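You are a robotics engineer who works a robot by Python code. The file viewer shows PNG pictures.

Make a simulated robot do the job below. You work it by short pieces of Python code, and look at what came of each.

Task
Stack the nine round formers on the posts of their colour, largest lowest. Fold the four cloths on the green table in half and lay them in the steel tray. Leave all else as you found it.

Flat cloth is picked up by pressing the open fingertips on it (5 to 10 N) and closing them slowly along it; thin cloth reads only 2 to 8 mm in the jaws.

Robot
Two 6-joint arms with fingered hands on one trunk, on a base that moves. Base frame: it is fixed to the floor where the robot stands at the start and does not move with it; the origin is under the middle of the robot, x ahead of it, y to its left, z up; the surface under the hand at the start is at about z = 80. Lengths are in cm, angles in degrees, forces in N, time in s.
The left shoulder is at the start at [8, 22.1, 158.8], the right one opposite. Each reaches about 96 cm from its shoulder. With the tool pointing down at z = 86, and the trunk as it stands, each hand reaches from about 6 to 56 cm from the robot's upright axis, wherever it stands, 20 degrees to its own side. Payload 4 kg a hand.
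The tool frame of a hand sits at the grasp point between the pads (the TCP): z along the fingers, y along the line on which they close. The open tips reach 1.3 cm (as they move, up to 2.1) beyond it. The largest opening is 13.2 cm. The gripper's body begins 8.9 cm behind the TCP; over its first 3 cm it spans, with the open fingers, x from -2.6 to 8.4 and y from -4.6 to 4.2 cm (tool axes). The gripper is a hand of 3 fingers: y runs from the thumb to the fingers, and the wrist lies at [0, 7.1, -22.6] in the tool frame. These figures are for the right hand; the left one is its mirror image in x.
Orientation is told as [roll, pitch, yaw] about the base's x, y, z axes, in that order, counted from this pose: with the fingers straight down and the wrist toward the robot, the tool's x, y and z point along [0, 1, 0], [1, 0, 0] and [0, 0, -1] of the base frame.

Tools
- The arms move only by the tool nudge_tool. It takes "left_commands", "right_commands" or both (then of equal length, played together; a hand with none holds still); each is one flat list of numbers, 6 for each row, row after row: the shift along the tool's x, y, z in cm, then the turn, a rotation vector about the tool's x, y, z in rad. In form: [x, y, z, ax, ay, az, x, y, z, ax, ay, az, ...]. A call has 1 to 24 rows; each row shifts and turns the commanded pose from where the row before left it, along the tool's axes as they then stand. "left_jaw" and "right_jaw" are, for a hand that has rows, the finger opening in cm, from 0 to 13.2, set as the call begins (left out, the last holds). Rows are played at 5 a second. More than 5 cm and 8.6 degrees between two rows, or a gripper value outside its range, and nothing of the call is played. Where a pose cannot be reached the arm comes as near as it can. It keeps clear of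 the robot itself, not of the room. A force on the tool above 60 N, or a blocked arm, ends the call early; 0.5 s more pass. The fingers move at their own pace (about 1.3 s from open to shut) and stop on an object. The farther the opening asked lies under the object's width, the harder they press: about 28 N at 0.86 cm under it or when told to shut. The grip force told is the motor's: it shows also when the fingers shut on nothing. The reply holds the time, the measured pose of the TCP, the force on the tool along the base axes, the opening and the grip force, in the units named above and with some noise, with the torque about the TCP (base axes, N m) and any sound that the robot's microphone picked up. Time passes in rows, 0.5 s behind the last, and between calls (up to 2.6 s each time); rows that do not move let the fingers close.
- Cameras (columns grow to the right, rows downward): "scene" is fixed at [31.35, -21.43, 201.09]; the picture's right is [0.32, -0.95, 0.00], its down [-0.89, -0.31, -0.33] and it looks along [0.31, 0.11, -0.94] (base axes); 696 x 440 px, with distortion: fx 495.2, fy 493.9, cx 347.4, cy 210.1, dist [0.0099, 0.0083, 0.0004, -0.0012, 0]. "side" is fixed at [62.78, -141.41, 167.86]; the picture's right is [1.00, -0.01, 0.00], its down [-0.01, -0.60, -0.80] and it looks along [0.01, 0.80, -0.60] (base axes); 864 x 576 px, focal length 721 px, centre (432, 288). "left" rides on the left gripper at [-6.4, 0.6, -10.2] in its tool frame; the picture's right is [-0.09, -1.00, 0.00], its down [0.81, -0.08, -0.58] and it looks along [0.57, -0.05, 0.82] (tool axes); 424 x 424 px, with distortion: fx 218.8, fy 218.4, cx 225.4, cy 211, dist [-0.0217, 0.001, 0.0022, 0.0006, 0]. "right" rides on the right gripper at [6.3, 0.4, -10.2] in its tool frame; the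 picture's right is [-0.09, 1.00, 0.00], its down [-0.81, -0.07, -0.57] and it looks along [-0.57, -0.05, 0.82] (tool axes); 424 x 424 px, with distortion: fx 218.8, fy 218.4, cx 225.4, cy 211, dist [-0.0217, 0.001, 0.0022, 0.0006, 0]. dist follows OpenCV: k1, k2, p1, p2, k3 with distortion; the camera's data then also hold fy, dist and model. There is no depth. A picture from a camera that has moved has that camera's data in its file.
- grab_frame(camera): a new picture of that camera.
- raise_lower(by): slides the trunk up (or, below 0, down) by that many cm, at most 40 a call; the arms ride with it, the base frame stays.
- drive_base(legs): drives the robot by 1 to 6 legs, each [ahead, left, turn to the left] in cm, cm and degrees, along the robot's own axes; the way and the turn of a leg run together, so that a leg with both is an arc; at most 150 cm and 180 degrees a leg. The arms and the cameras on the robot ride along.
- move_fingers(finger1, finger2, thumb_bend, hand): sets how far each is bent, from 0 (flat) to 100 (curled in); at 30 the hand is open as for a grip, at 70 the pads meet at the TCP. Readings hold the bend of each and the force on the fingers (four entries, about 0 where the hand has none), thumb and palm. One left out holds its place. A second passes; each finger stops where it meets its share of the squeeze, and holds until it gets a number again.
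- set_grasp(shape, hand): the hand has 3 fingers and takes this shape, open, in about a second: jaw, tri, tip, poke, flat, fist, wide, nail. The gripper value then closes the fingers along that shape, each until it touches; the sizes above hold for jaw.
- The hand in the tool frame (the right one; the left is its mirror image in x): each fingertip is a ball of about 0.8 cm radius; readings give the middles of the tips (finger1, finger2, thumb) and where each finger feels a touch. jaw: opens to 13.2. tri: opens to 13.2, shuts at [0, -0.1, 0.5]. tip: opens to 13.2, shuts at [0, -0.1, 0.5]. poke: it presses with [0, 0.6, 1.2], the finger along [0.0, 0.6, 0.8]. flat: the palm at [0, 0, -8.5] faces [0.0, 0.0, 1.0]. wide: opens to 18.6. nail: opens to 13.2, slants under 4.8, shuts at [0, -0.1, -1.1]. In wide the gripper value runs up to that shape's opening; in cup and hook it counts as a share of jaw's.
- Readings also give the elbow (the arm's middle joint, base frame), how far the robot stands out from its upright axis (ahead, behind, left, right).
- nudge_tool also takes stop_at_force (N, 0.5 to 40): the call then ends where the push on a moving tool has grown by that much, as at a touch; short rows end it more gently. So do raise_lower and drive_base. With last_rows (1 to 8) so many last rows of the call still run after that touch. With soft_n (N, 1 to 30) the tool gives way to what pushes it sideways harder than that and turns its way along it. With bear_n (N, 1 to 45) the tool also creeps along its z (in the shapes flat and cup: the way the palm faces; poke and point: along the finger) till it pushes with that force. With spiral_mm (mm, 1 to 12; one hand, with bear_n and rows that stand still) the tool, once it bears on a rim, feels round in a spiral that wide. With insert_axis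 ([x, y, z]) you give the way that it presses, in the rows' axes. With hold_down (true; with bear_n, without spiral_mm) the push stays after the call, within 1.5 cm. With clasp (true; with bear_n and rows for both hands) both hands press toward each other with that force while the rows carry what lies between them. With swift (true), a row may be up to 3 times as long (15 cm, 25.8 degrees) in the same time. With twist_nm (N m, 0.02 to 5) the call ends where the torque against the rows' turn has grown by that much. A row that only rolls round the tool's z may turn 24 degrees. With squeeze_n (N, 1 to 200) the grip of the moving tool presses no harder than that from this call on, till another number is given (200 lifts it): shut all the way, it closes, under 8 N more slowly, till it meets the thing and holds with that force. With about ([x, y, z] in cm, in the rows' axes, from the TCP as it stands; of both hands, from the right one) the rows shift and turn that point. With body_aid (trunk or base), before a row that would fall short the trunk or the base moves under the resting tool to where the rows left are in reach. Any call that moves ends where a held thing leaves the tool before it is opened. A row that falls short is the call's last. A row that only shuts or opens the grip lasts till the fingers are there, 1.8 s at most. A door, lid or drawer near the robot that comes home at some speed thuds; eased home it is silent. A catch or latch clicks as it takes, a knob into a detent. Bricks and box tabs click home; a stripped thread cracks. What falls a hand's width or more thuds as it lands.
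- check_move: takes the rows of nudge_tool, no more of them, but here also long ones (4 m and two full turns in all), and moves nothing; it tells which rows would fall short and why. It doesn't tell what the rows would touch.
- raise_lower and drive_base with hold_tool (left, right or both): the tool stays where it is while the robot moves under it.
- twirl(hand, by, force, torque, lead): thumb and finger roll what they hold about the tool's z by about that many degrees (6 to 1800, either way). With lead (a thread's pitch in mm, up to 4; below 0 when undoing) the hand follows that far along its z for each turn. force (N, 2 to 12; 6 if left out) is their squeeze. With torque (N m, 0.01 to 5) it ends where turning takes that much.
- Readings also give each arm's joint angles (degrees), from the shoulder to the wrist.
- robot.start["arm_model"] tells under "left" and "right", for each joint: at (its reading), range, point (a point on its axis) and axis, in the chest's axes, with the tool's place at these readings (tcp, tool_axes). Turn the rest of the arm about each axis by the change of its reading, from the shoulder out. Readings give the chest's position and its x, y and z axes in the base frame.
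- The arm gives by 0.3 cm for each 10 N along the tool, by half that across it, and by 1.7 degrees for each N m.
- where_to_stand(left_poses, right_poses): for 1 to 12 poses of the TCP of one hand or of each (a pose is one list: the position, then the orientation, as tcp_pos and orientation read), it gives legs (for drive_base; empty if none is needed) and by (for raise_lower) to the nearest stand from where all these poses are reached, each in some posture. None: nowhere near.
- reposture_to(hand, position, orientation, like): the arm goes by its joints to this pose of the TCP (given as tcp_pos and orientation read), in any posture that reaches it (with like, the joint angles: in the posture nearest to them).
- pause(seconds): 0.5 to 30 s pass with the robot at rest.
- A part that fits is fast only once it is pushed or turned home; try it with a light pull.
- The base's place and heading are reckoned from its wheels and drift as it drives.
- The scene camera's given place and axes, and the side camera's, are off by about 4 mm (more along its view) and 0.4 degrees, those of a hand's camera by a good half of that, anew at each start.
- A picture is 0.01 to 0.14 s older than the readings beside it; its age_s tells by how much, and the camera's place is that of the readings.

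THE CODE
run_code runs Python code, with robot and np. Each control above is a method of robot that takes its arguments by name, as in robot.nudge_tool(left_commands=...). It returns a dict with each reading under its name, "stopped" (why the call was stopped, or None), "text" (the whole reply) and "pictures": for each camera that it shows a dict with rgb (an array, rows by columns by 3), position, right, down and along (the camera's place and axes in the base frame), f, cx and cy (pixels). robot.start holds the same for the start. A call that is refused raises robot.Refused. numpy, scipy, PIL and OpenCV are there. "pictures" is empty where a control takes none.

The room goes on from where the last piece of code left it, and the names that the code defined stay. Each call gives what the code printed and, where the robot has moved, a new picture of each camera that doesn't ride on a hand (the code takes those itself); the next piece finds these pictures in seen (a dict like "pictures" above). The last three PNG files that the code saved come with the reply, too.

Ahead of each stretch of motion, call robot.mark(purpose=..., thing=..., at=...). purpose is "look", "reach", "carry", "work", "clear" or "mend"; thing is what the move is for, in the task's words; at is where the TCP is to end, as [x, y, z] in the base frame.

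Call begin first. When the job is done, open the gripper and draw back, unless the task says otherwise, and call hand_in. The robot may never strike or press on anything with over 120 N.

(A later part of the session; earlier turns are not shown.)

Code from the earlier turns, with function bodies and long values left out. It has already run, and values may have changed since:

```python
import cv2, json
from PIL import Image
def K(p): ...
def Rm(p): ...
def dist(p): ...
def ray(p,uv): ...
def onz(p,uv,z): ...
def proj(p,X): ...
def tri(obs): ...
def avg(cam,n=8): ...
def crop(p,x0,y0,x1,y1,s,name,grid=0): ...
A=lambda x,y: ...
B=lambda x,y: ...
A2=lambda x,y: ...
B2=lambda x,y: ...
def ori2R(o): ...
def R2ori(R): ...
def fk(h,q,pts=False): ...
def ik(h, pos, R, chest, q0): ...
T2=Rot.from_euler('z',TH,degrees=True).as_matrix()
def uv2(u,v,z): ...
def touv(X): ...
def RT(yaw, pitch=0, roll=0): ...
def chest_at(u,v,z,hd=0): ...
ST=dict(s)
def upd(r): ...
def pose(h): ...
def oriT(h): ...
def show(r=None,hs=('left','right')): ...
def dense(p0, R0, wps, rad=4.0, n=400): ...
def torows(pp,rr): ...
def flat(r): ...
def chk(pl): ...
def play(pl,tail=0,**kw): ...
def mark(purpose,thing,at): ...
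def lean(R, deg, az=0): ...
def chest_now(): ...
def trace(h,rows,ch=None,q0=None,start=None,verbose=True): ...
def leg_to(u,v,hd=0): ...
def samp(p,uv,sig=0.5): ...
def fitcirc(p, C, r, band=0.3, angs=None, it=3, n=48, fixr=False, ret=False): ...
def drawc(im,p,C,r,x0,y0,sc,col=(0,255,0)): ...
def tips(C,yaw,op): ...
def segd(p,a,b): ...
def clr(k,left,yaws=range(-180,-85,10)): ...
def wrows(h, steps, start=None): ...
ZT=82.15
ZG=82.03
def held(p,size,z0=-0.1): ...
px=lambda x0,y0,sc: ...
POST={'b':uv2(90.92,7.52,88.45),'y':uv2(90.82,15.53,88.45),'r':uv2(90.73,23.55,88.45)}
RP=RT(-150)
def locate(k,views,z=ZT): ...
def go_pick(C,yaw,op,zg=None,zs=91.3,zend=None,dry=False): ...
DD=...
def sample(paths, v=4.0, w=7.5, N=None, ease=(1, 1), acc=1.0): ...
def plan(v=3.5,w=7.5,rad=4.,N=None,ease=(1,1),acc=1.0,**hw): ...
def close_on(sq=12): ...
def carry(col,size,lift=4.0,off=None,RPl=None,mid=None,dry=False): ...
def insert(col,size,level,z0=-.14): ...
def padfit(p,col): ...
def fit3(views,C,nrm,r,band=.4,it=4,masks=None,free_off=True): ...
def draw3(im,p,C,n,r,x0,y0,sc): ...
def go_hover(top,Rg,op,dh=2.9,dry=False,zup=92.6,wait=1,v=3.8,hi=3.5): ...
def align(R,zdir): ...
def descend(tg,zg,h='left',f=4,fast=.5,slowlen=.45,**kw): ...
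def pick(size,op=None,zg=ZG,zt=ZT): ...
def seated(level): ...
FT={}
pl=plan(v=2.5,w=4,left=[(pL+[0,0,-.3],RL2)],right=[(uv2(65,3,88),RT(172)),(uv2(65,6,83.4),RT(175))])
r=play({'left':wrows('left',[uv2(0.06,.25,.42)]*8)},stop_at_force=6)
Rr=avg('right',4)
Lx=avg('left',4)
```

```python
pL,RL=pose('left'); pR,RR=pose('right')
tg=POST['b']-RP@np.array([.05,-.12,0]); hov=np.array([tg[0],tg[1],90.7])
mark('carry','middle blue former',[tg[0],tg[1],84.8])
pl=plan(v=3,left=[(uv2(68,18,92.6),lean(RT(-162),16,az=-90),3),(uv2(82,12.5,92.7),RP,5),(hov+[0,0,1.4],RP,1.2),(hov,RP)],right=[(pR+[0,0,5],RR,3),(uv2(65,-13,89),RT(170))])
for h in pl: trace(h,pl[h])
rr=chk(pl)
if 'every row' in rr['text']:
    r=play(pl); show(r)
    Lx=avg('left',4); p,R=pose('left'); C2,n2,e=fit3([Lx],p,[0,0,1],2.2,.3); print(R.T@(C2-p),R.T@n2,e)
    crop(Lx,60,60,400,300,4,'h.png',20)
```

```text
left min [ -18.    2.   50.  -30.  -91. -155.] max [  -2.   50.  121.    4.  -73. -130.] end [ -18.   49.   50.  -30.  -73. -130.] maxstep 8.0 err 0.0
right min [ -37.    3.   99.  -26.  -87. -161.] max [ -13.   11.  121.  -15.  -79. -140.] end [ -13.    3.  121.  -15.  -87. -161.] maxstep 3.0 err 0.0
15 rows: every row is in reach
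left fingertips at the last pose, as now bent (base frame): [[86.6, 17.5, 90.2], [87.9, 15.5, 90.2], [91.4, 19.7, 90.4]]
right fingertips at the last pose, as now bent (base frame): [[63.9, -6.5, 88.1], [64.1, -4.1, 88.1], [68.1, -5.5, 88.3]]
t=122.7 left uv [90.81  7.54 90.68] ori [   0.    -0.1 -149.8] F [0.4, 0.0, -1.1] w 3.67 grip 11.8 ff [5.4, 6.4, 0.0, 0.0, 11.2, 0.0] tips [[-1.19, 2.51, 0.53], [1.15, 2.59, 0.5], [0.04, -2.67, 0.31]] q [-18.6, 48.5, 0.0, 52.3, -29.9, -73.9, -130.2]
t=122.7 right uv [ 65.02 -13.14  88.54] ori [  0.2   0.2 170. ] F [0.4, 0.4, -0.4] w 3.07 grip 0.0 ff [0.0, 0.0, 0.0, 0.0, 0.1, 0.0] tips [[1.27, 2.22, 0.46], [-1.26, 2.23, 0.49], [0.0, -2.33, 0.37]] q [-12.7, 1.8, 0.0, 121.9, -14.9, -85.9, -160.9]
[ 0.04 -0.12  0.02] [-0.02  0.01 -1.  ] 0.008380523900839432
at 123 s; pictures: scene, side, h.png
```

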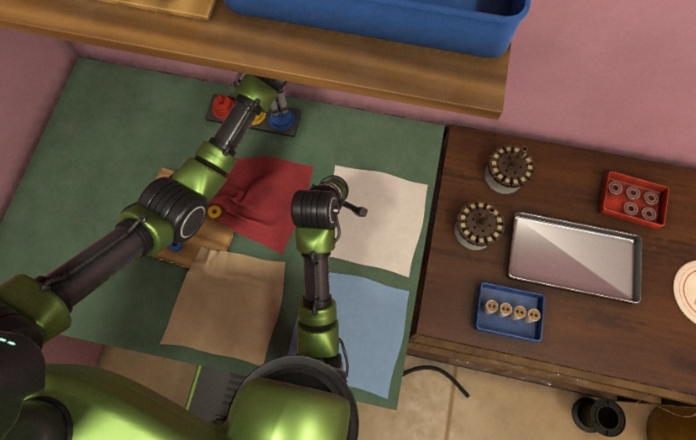

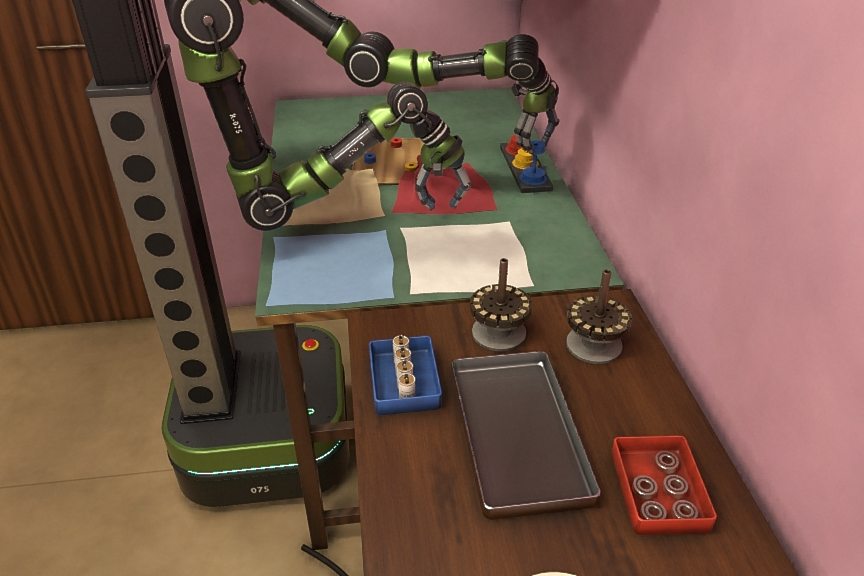

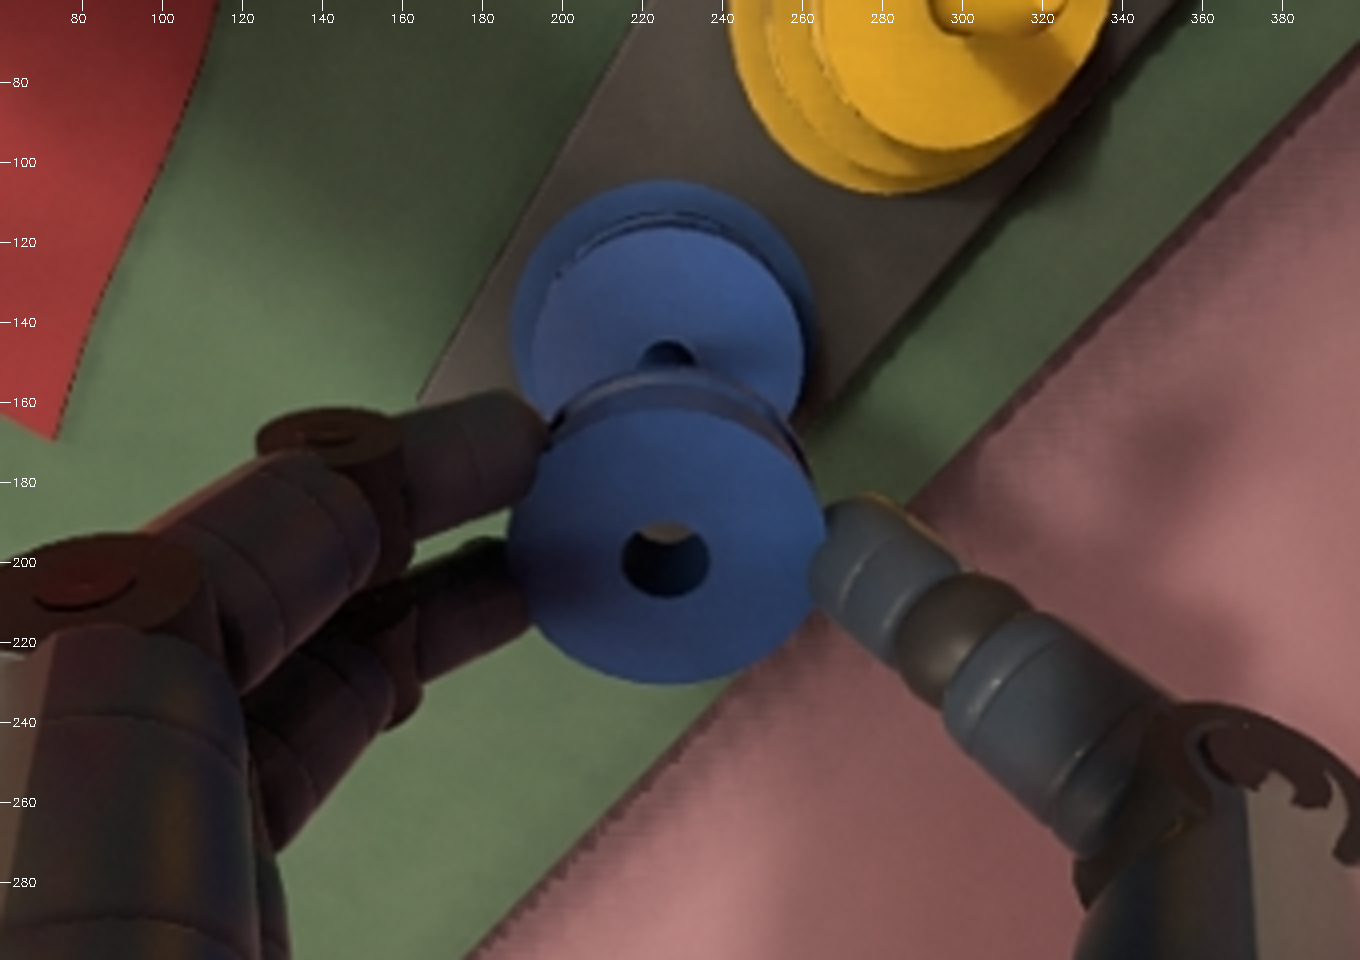

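```python
r=insert('b','M',1,0.0)
La=avg('left',3); crop(La,100,80,350,300,4,'a.png',20)
if seated(1):
    mark('reach','small blue former',uv2(*DD['bS'],ZG))
    r=go_hover(uv2(*DD['bS'],ZT),RT(-143),5.0,dh=2.6,hi=4.5); show(r,['left'])
    Lx=avg('left',3); crop(Lx,0,0,424,424,3,'h.png',20); print(held(Lx,'S',pose('left')[0][2]-ZT))
```

```text
held [ 0.04 -0.12 -0.  ] 2.216 [ 0.04 -0.11 -0.  ] 0.011
scaled [-0.01 -0.12 -0.07]
corr [ 0.   -0.09  0.  ]
t=126.1 left uv [90.78  7.41 84.8 ] ori [   0.    -0.1 -149.8] F [-0.2, 0.7, 1.3] w 3.67 grip 11.5 ff [6.0, 6.4, 0.0, 0.0, 11.5, 0.0] tips [[-1.19, 2.51, 0.53], [1.15, 2.59, 0.5], [0.04, -2.67, 0.31]] q [-18.7, 48.9, 0.0, 41.8, -31.9, -65.2, -124.6]
aim z 84.78
left min [ -19.  -20.   40.  -32.  -97. -142.] max [ -11.   49.  139.  -28.  -64. -124.] end [ -11.  -20.  135.  -28.  -86. -138.] maxstep 9.0 err 0.0
23 rows
t=132.7 left uv [51.24 24.05 84.62] ori [  -0.2    0.2 -143.2] F [-0.3, 0.4, 0.4] w 4.99 grip 0.0 ff [0.1, 0.0, 0.0, 0.0, 0.0, 0.1] tips [[-1.2, 3.29, 0.49], [1.24, 3.27, 0.51], [0.0, -3.41, 0.36]] q [-11.8, -20.4, 0.0, 135.2, -28.9, -85.9, -137.4]
(array([0.03, 0.  , 2.47]), np.float64(1.59378535068467), array([0.04, 0.01, 2.47]), np.float64(0.6046859174503822), np.float64(0.0066058965227926945))
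at 133 s; pictures: scene, side, a.png, h.png
```

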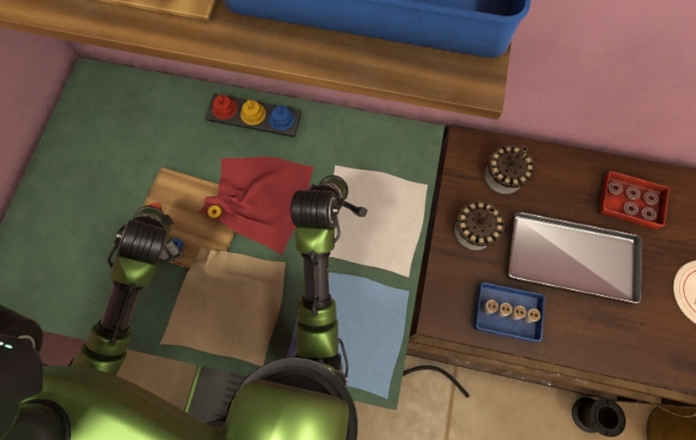

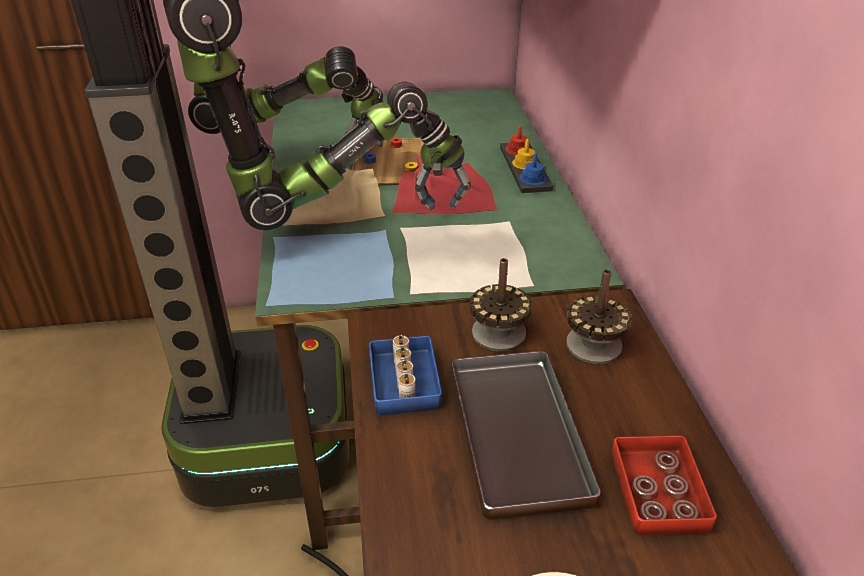

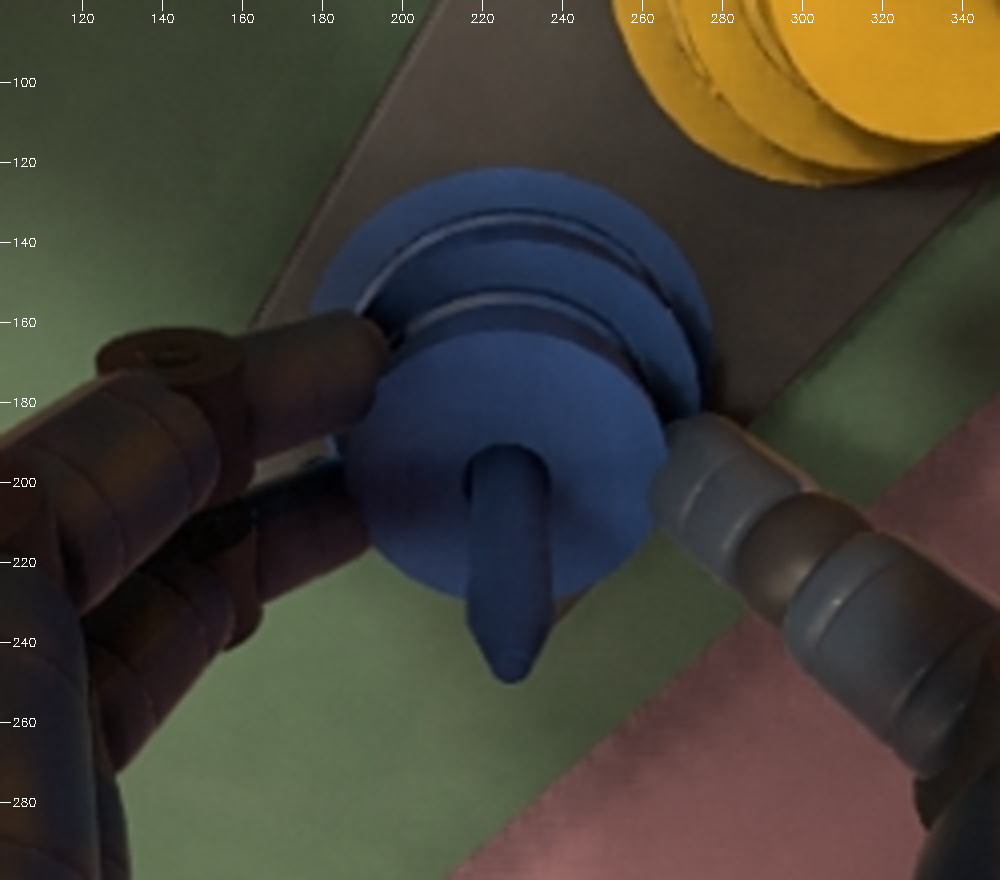

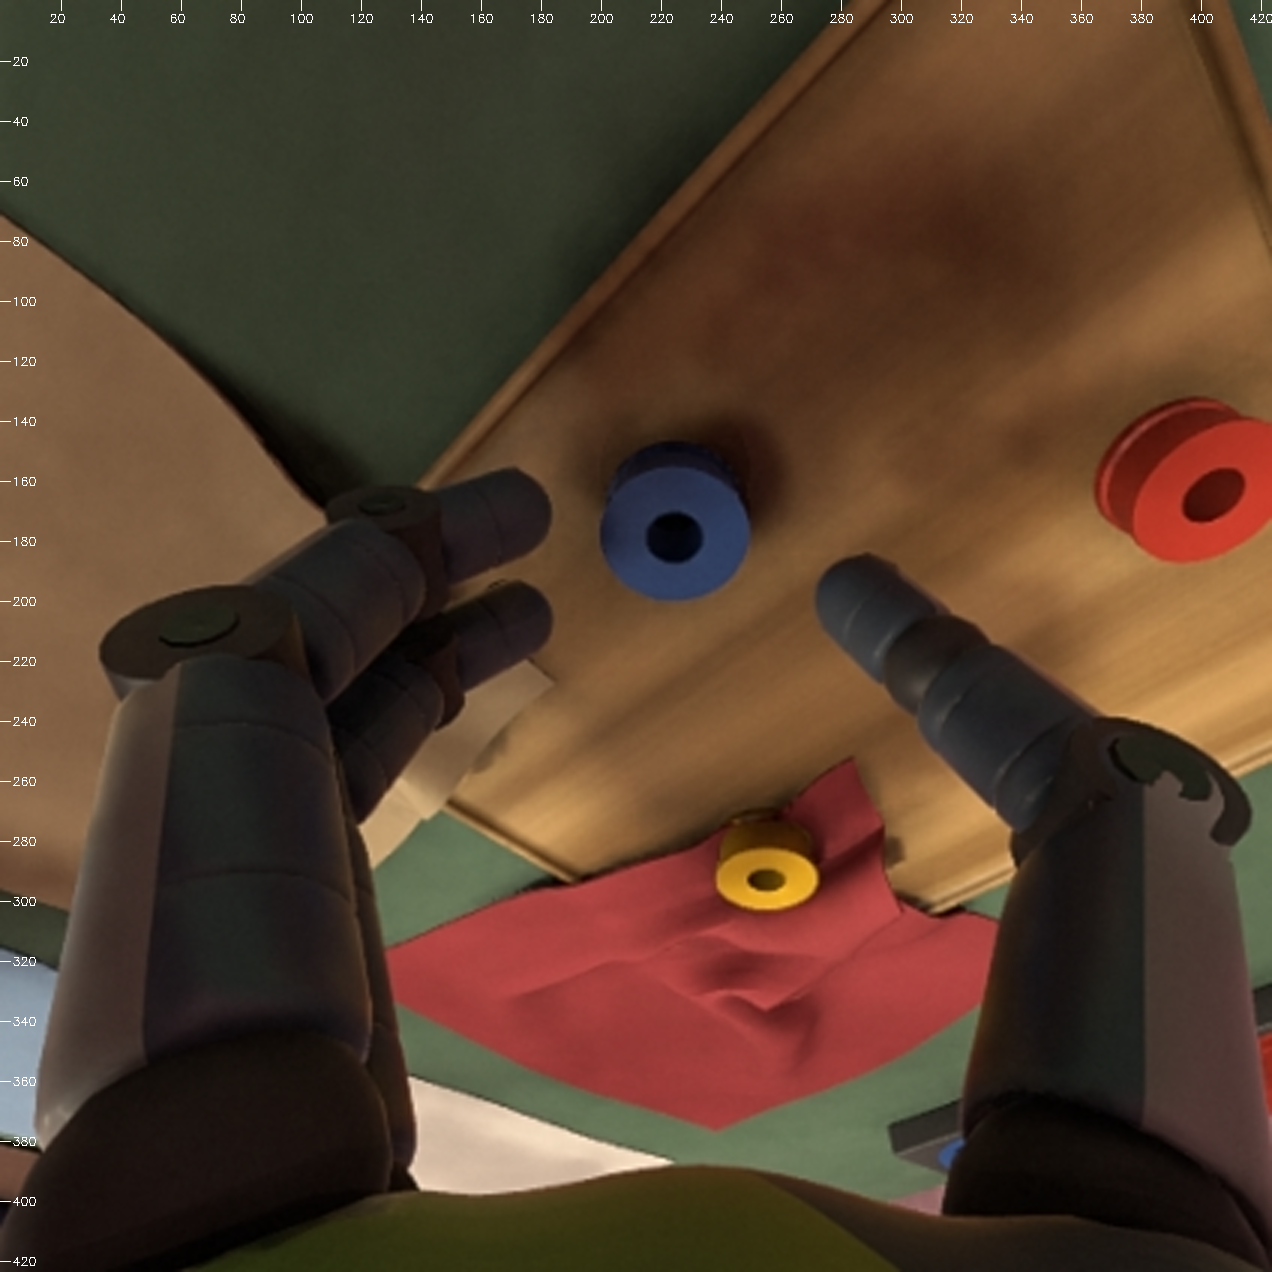

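```python
LbS=Lx
if pick('S',4.2,zg=82.05):
    mark('carry','small blue former',[*POST['b'][:2],86.3])
    r=carry('b','S',lift=6.0,off=np.array([0,-.15,0])); show(r,['left'])
    Lx=avg('left',3); crop(Lx,100,80,350,300,4,'b.png',20)
    r=insert('b','S',2,-.1)
    La=avg('left',3); crop(La,100,80,350,300,4,'a.png',20)
```

```text
seen (array([0.02, 0.  , 2.47]), np.float64(1.5924764943165155), array([0.04, 0.01, 2.47]), np.float64(0.6049328082935443), np.float64(0.00806686823603452))
t=134.5 left uv [51.16 23.97 82.09] ori [  -0.1    0.2 -143.2] F [0.2, -0.1, 0.3] w 4.16 grip 0.1 ff [0.0, 0.1, 0.1, 0.1, 0.2, 0.0] tips [[-1.21, 2.75, 0.45], [1.31, 2.81, 0.49], [-0.04, -3.01, 0.44]] q [-12.1, -21.7, 0.0, 131.7, -29.3, -81.9, -134.9]
t=135.8 left uv [51.16 23.97 82.1 ] ori [  -0.1    0.2 -143.2] F [0.5, 0.0, 0.1] w 2.34 grip 8.2 ff [3.3, 4.5, 0.0, 0.1, 7.8, 0.0] tips [[-1.28, 2.04, 0.48], [1.22, 2.06, 0.45], [-0.05, -2.0, 0.4]] q [-12.1, -21.7, 0.0, 131.7, -29.2, -81.9, -134.9]
held (array([ 0.  ,  0.06, -0.05]), np.float64(1.606645608965217), array([-0.  ,  0.07, -0.05]), np.float64(0.6081729262552944), np.float64(0.00800978647595807))
left min [ -19.  -21.   50.  -30.  -95. -143.] max [ -11.   49.  138.  -28.  -73. -130.] end [ -19.   49.   50.  -30.  -73. -130.] maxstep 9.0 err 0.0
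20 rows
t=140.2 left uv [90.92  7.48 90.72] ori [  -0.    -0.2 -149.8] F [0.5, -0.1, -0.3] w 2.44 grip 11.8 ff [5.0, 6.5, 0.1, 0.0, 11.2, 0.0] tips [[-1.2, 1.99, 0.46], [1.24, 2.03, 0.52], [-0.05, -2.0, 0.4]] q [-18.6, 48.9, 0.0, 51.7, -30.0, -73.7, -130.1]
held [-0.01  0.01 -0.1 ] 1.586 [-0.    0.02 -0.1 ] 0.014
scaled [ 0.05  0.   -0.01]
corr [-0.05  0.06  0.  ]
t=143.5 left uv [90.84  7.54 86.38] ori [   0.1   -0.1 -149.8] F [1.4, -1.0, 0.0] w 2.44 grip 11.7 ff [4.6, 6.7, 0.1, 0.0, 11.4, 0.0] tips [[-1.2, 1.99, 0.46], [1.24, 2.03, 0.52], [-0.05, -2.0, 0.4]] q [-18.6, 48.4, 0.0, 45.4, -31.1, -67.8, -126.4]
aim z 86.44
at 144 s; pictures: scene, side, b.png, a.png
```

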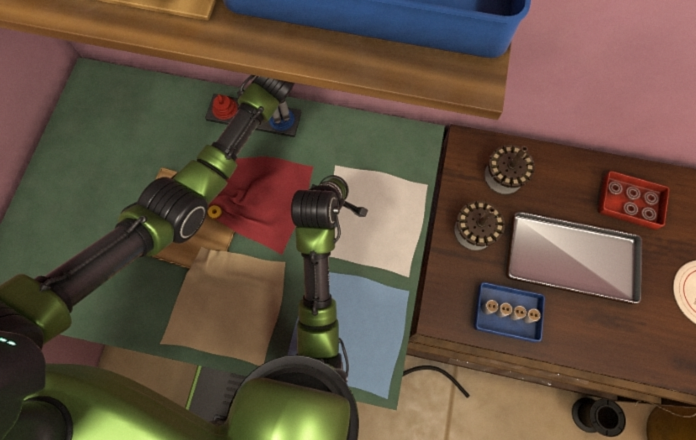

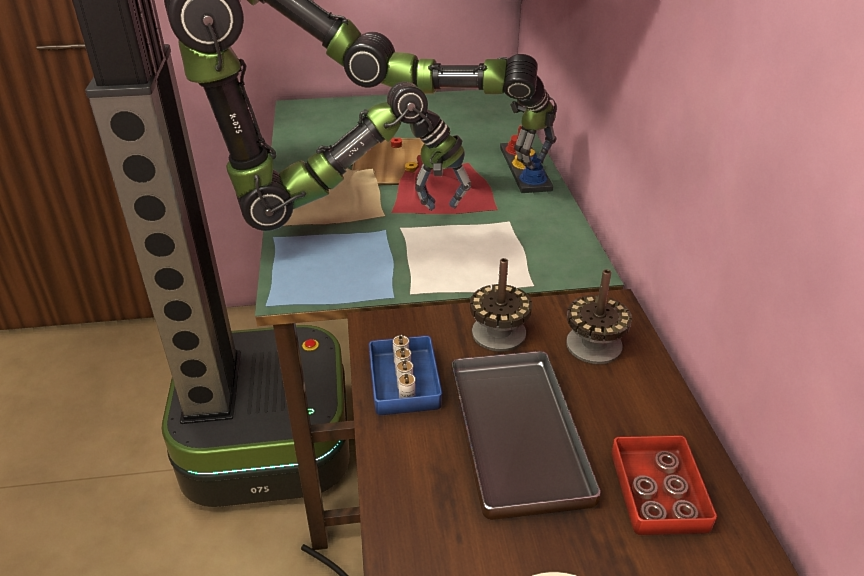

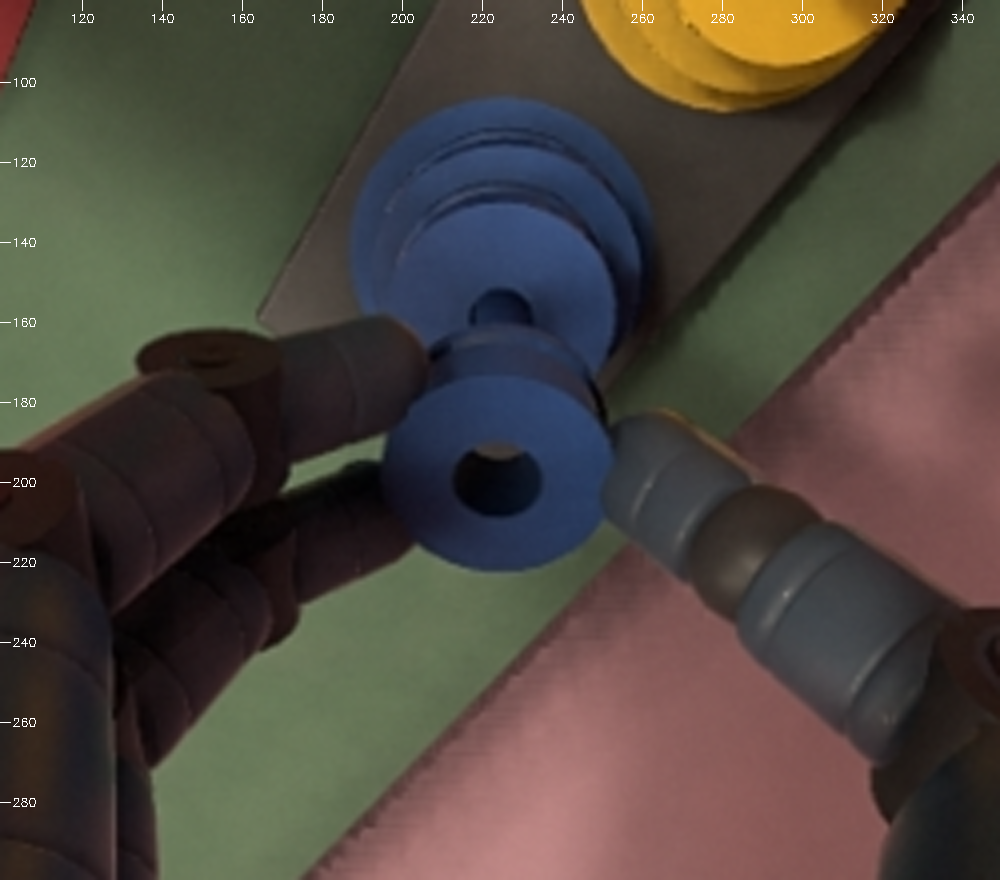

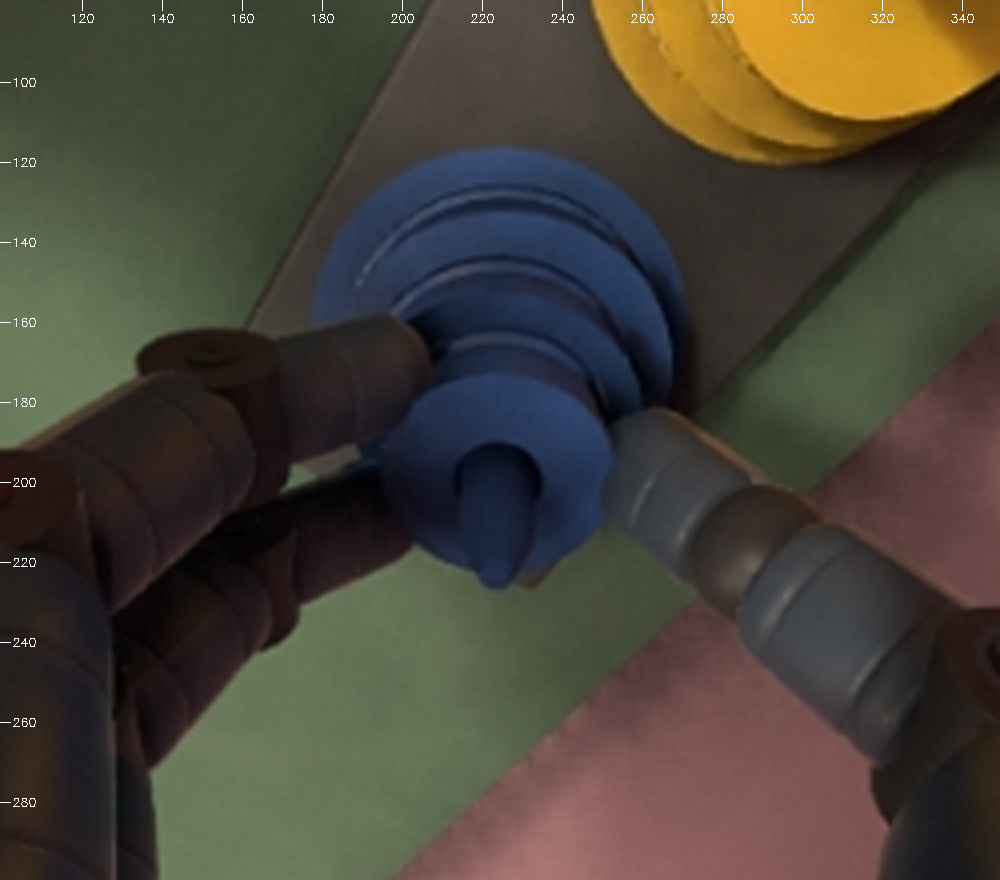

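```python
def close_on(sq=12):
    return play({'left':np.zeros((3,6))},left_jaw=0,squeeze_n=sq)
mark('reach','small red former',uv2(*DD['rS'],ZG))
r=go_hover(uv2(*DD['rS'],ZT),RT(-150),4.2,dh=2.6,hi=4.5); show(r,['left'])
LrS=avg('left',5); crop(LrS,0,0,424,424,3,'h.png',20)
if pick('S',zg=82.05):
    mark('carry','small red former',[*POST['r'][:2],86.3])
    r=carry('r','S',lift=4.5,off=np.array([0,0,0])); show(r,['left'])
    r=insert('r','S',2,-.1)
    La=avg('left',3); crop(La,100,80,350,300,4,'a.png',20)
```

```text
left min [ -18.   -9.   44.  -31.  -90. -162.] max [   8.   49.  129.  -13.  -67. -126.] end [   8.   -9.  126.  -14.  -79. -161.] maxstep 9.0 err 0.0
21 rows
t=149.8 left uv [58.82 32.37 84.69] ori [   0.    -0.1 -149.8] F [0.0, -0.1, 0.0] w 4.16 grip 0.0 ff [0.1, 0.1, 0.0, 0.0, 0.0, 0.0] tips [[-1.25, 2.94, 0.49], [1.26, 2.93, 0.44], [-0.02, -2.94, 0.44]] q [8.2, -8.8, 0.0, 125.9, -13.8, -79.4, -160.6]
seen (array([ 0.1 , -0.05,  2.54]), np.float64(1.5930735845916604), array([ 0.1 , -0.04,  2.54]), np.float64(0.6006887487064617), np.float64(0.008423721407747884))
t=151.6 left uv [58.89 32.28 82.08] ori [   0.    -0.1 -149.8] F [0.1, 0.0, -0.1] w 4.16 grip 0.1 ff [0.0, 0.0, 0.0, 0.0, 0.1, 0.1] tips [[-1.25, 2.94, 0.49], [1.26, 2.93, 0.44], [-0.02, -2.94, 0.44]] q [8.0, -10.1, 0.0, 122.5, -14.2, -74.9, -159.3]
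t=153.1 left uv [58.88 32.27 82.06] ori [   0.1   -0.1 -149.8] F [0.0, -0.1, 0.0] w 2.55 grip 11.9 ff [5.8, 5.4, 0.0, 0.0, 11.1, 0.0] tips [[-1.2, 1.98, 0.47], [1.2, 1.97, 0.53], [0.01, -2.02, 0.3]] q [8.0, -10.1, 0.0, 122.4, -14.1, -74.9, -159.2]
held (array([ 0.07,  0.04, -0.09]), np.float64(1.604282693985279), array([ 0.07,  0.04, -0.09]), np.float64(0.6052957628505681), np.float64(0.011124211815347668))
left min [  -4.   -9.   63.  -22.  -87. -161.] max [   8.   43.  126.  -14.  -72. -146.] end [  -4.   43.   63.  -22.  -72. -146.] maxstep 8.0 err 0.0
17 rows
t=157.1 left uv [90.76 23.32 90.66] ori [   0.1   -0.1 -150.3] F [0.1, -0.6, 0.2] w 2.55 grip 12.0 ff [5.6, 5.5, 0.1, 0.0, 11.0, 0.0] tips [[-1.2, 1.98, 0.47], [1.2, 1.97, 0.53], [0.01, -2.02, 0.3]] q [-4.6, 41.9, 0.0, 64.5, -21.9, -72.7, -146.0]
held [ 0.05  0.01 -0.1 ] 1.604 [ 0.05  0.02 -0.1 ] 0.013
scaled [ 0.04  0.01 -0.12]
corr [-0.04  0.21  0.  ]
t=159.8 left uv [90.78 23.51 86.38] ori [   0.1   -0.1 -150.3] F [-0.3, 0.0, 0.3] w 2.55 grip 12.1 ff [5.3, 5.6, 0.0, 0.0, 10.7, 0.0] tips [[-1.19, 1.88, 0.5], [1.2, 1.97, 0.53], [0.01, -2.02, 0.3]] q [-4.4, 40.9, 0.0, 59.1, -22.7, -66.7, -143.5]
aim z 86.33
at 160 s; pictures: scene, side, h.png, a.png
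```

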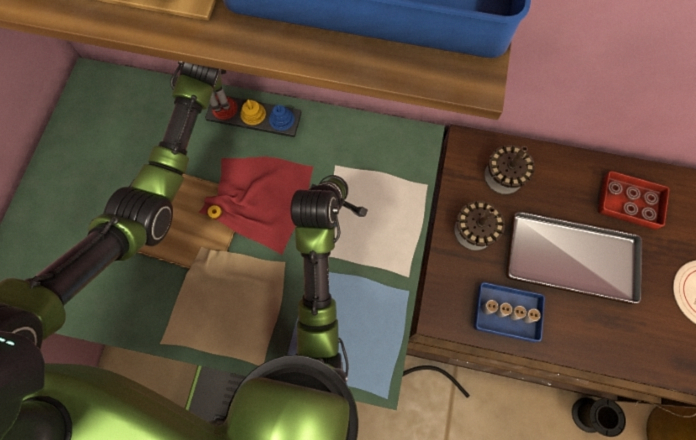

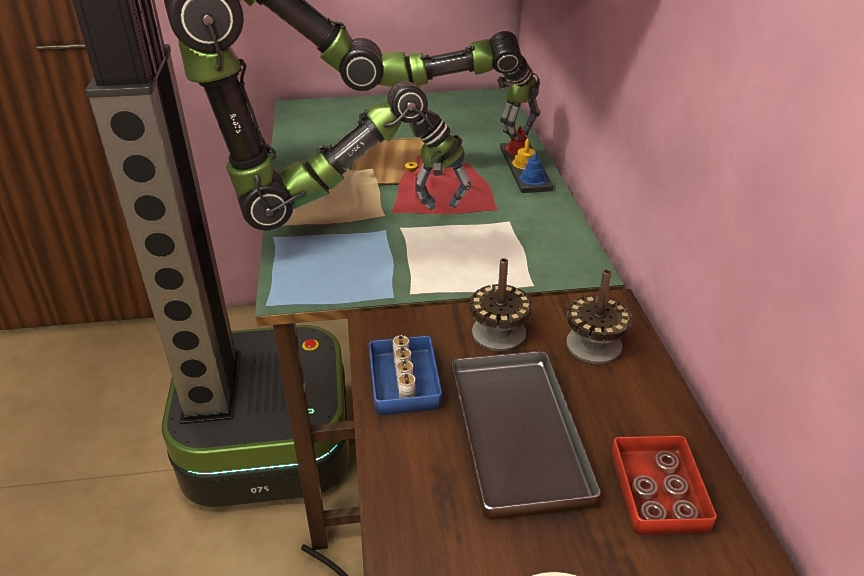

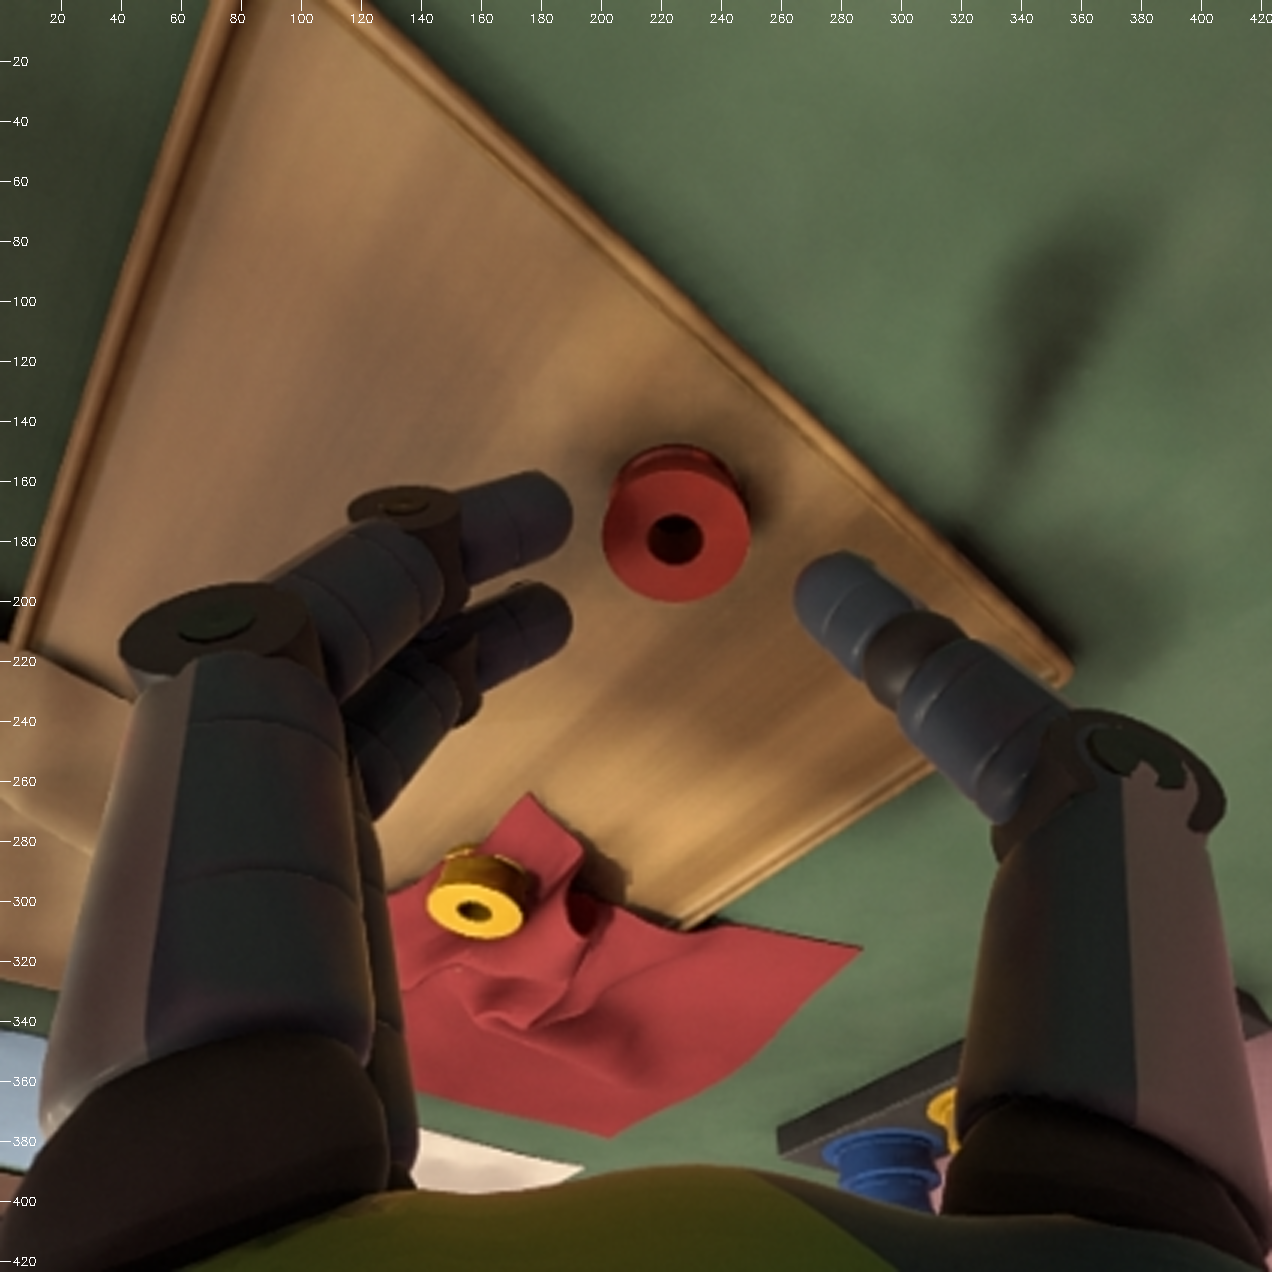

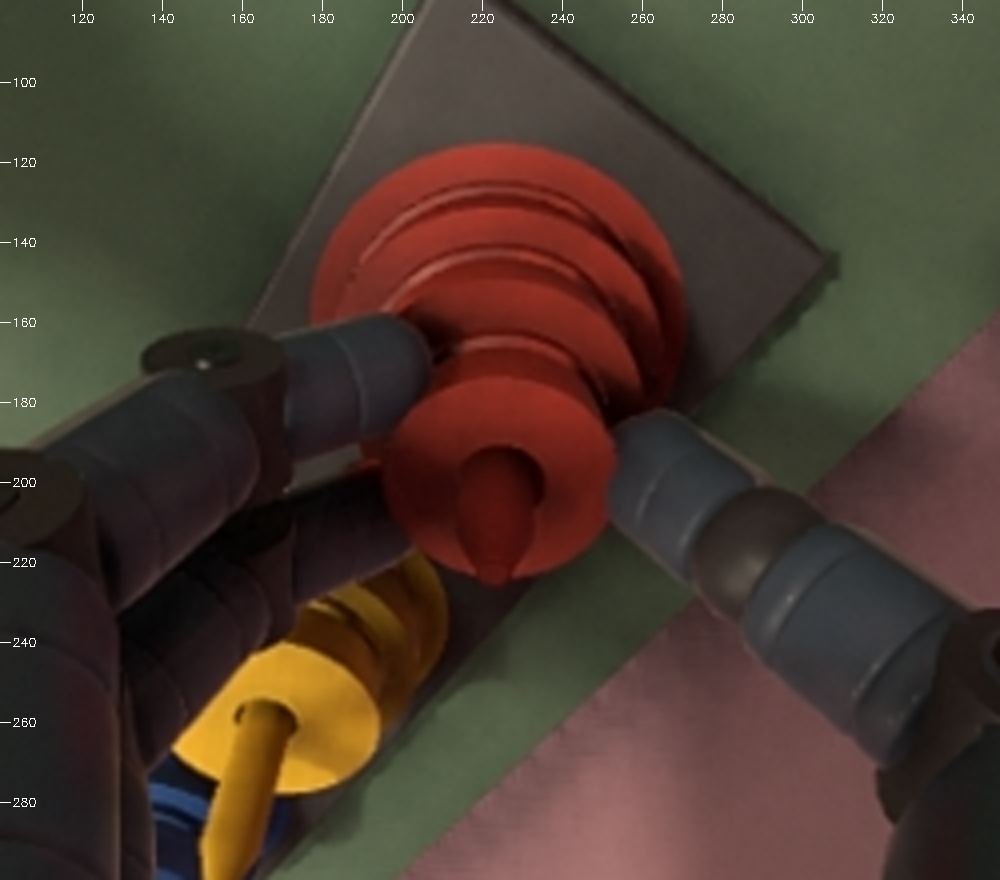

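```python
X,e=tri([(LbS,(255.3,292.8)),(LrS,(158.3,303.3))]); print(touv(X),e)
C,n,e=fit3([LbS,LrS],X,[0,0,1],1.6,.25); print(touv(C),touv(n),e); FT['yS']=(C,n)
S2=avg('scene',10); Rr=avg('right',5)
def ortho(p,u0,u1,v0,v1,z,sc=30,off=(0,0),grid=5):
    us=u1-(np.arange(int((u1-u0)*sc))+.5)/sc; vs=v1-(np.arange(int((v1-v0)*sc))+.5)/sc
    U,V=np.meshgrid(us,vs,indexing='ij'); W=np.stack([U+off[0],V+off[1],np.full_like(U,z)],-1).reshape(-1,3)@T2.T
    c=(W-p['position'])@Rm(p).T; x=c[:,0]/c[:,2]; y=c[:,1]/c[:,2]; r2=x*x+y*y; k=dist(p); f=1+k[0]*r2+k[1]*r2*r2
    xd=x*f+2*k[2]*x*y+k[3]*(r2+2*x*x); yd=y*f+k[2]*(r2+2*y*y)+2*k[3]*x*y
    mx=(xd*p['f']+p['cx']); my=(yd*p.get('fy',p['f'])+p['cy']); mx[(c[:,2]<.1)|(r2>4)]=-10
    im=cv2.remap(p['rgb'],mx.reshape(U.shape).astype(np.float32),my.reshape(U.shape).astype(np.float32),cv2.INTER_CUBIC)
    if grid:
        for u in range(int(np.ceil(u0/grid))*grid,int(u1)+1,grid):
            for v in range(int(np.ceil(v0/grid))*grid,int(v1)+1,grid):
                cv2.drawMarker(im,(int((v1-v)*sc),int((u1-u)*sc)),(0,255,255),cv2.MARKER_CROSS,7,1)
            cv2.putText(im,str(u),(2,int((u1-u)*sc)+4),0,.45,(255,255,255),1)
        for v in range(int(np.ceil(v0/grid))*grid,int(v1)+1,grid): cv2.putText(im,str(v),(int((v1-v)*sc)-10,14),0,.45,(255,255,255),1)
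    return im
Image.fromarray(ortho(S2,50,90,-12,28,80,sc=30)).save('a.png')
im=crop(LrS,120,250,300,390,7,None); draw3(im,LrS,C,n,1.6,120,250,7); Image.fromarray(im).save('h.png')
crop(Rr,0,0,424,424,3,'b.png',20)
```

```text
[61.48 17.07 82.22] [array([-0. , -0.1]), array([-0. ,  0.1])]
[61.43 17.08 82.26] [-0.04 -0.03  1.  ] 0.017790865276642087
at 160 s; pictures: a.png, h.png, b.png
```

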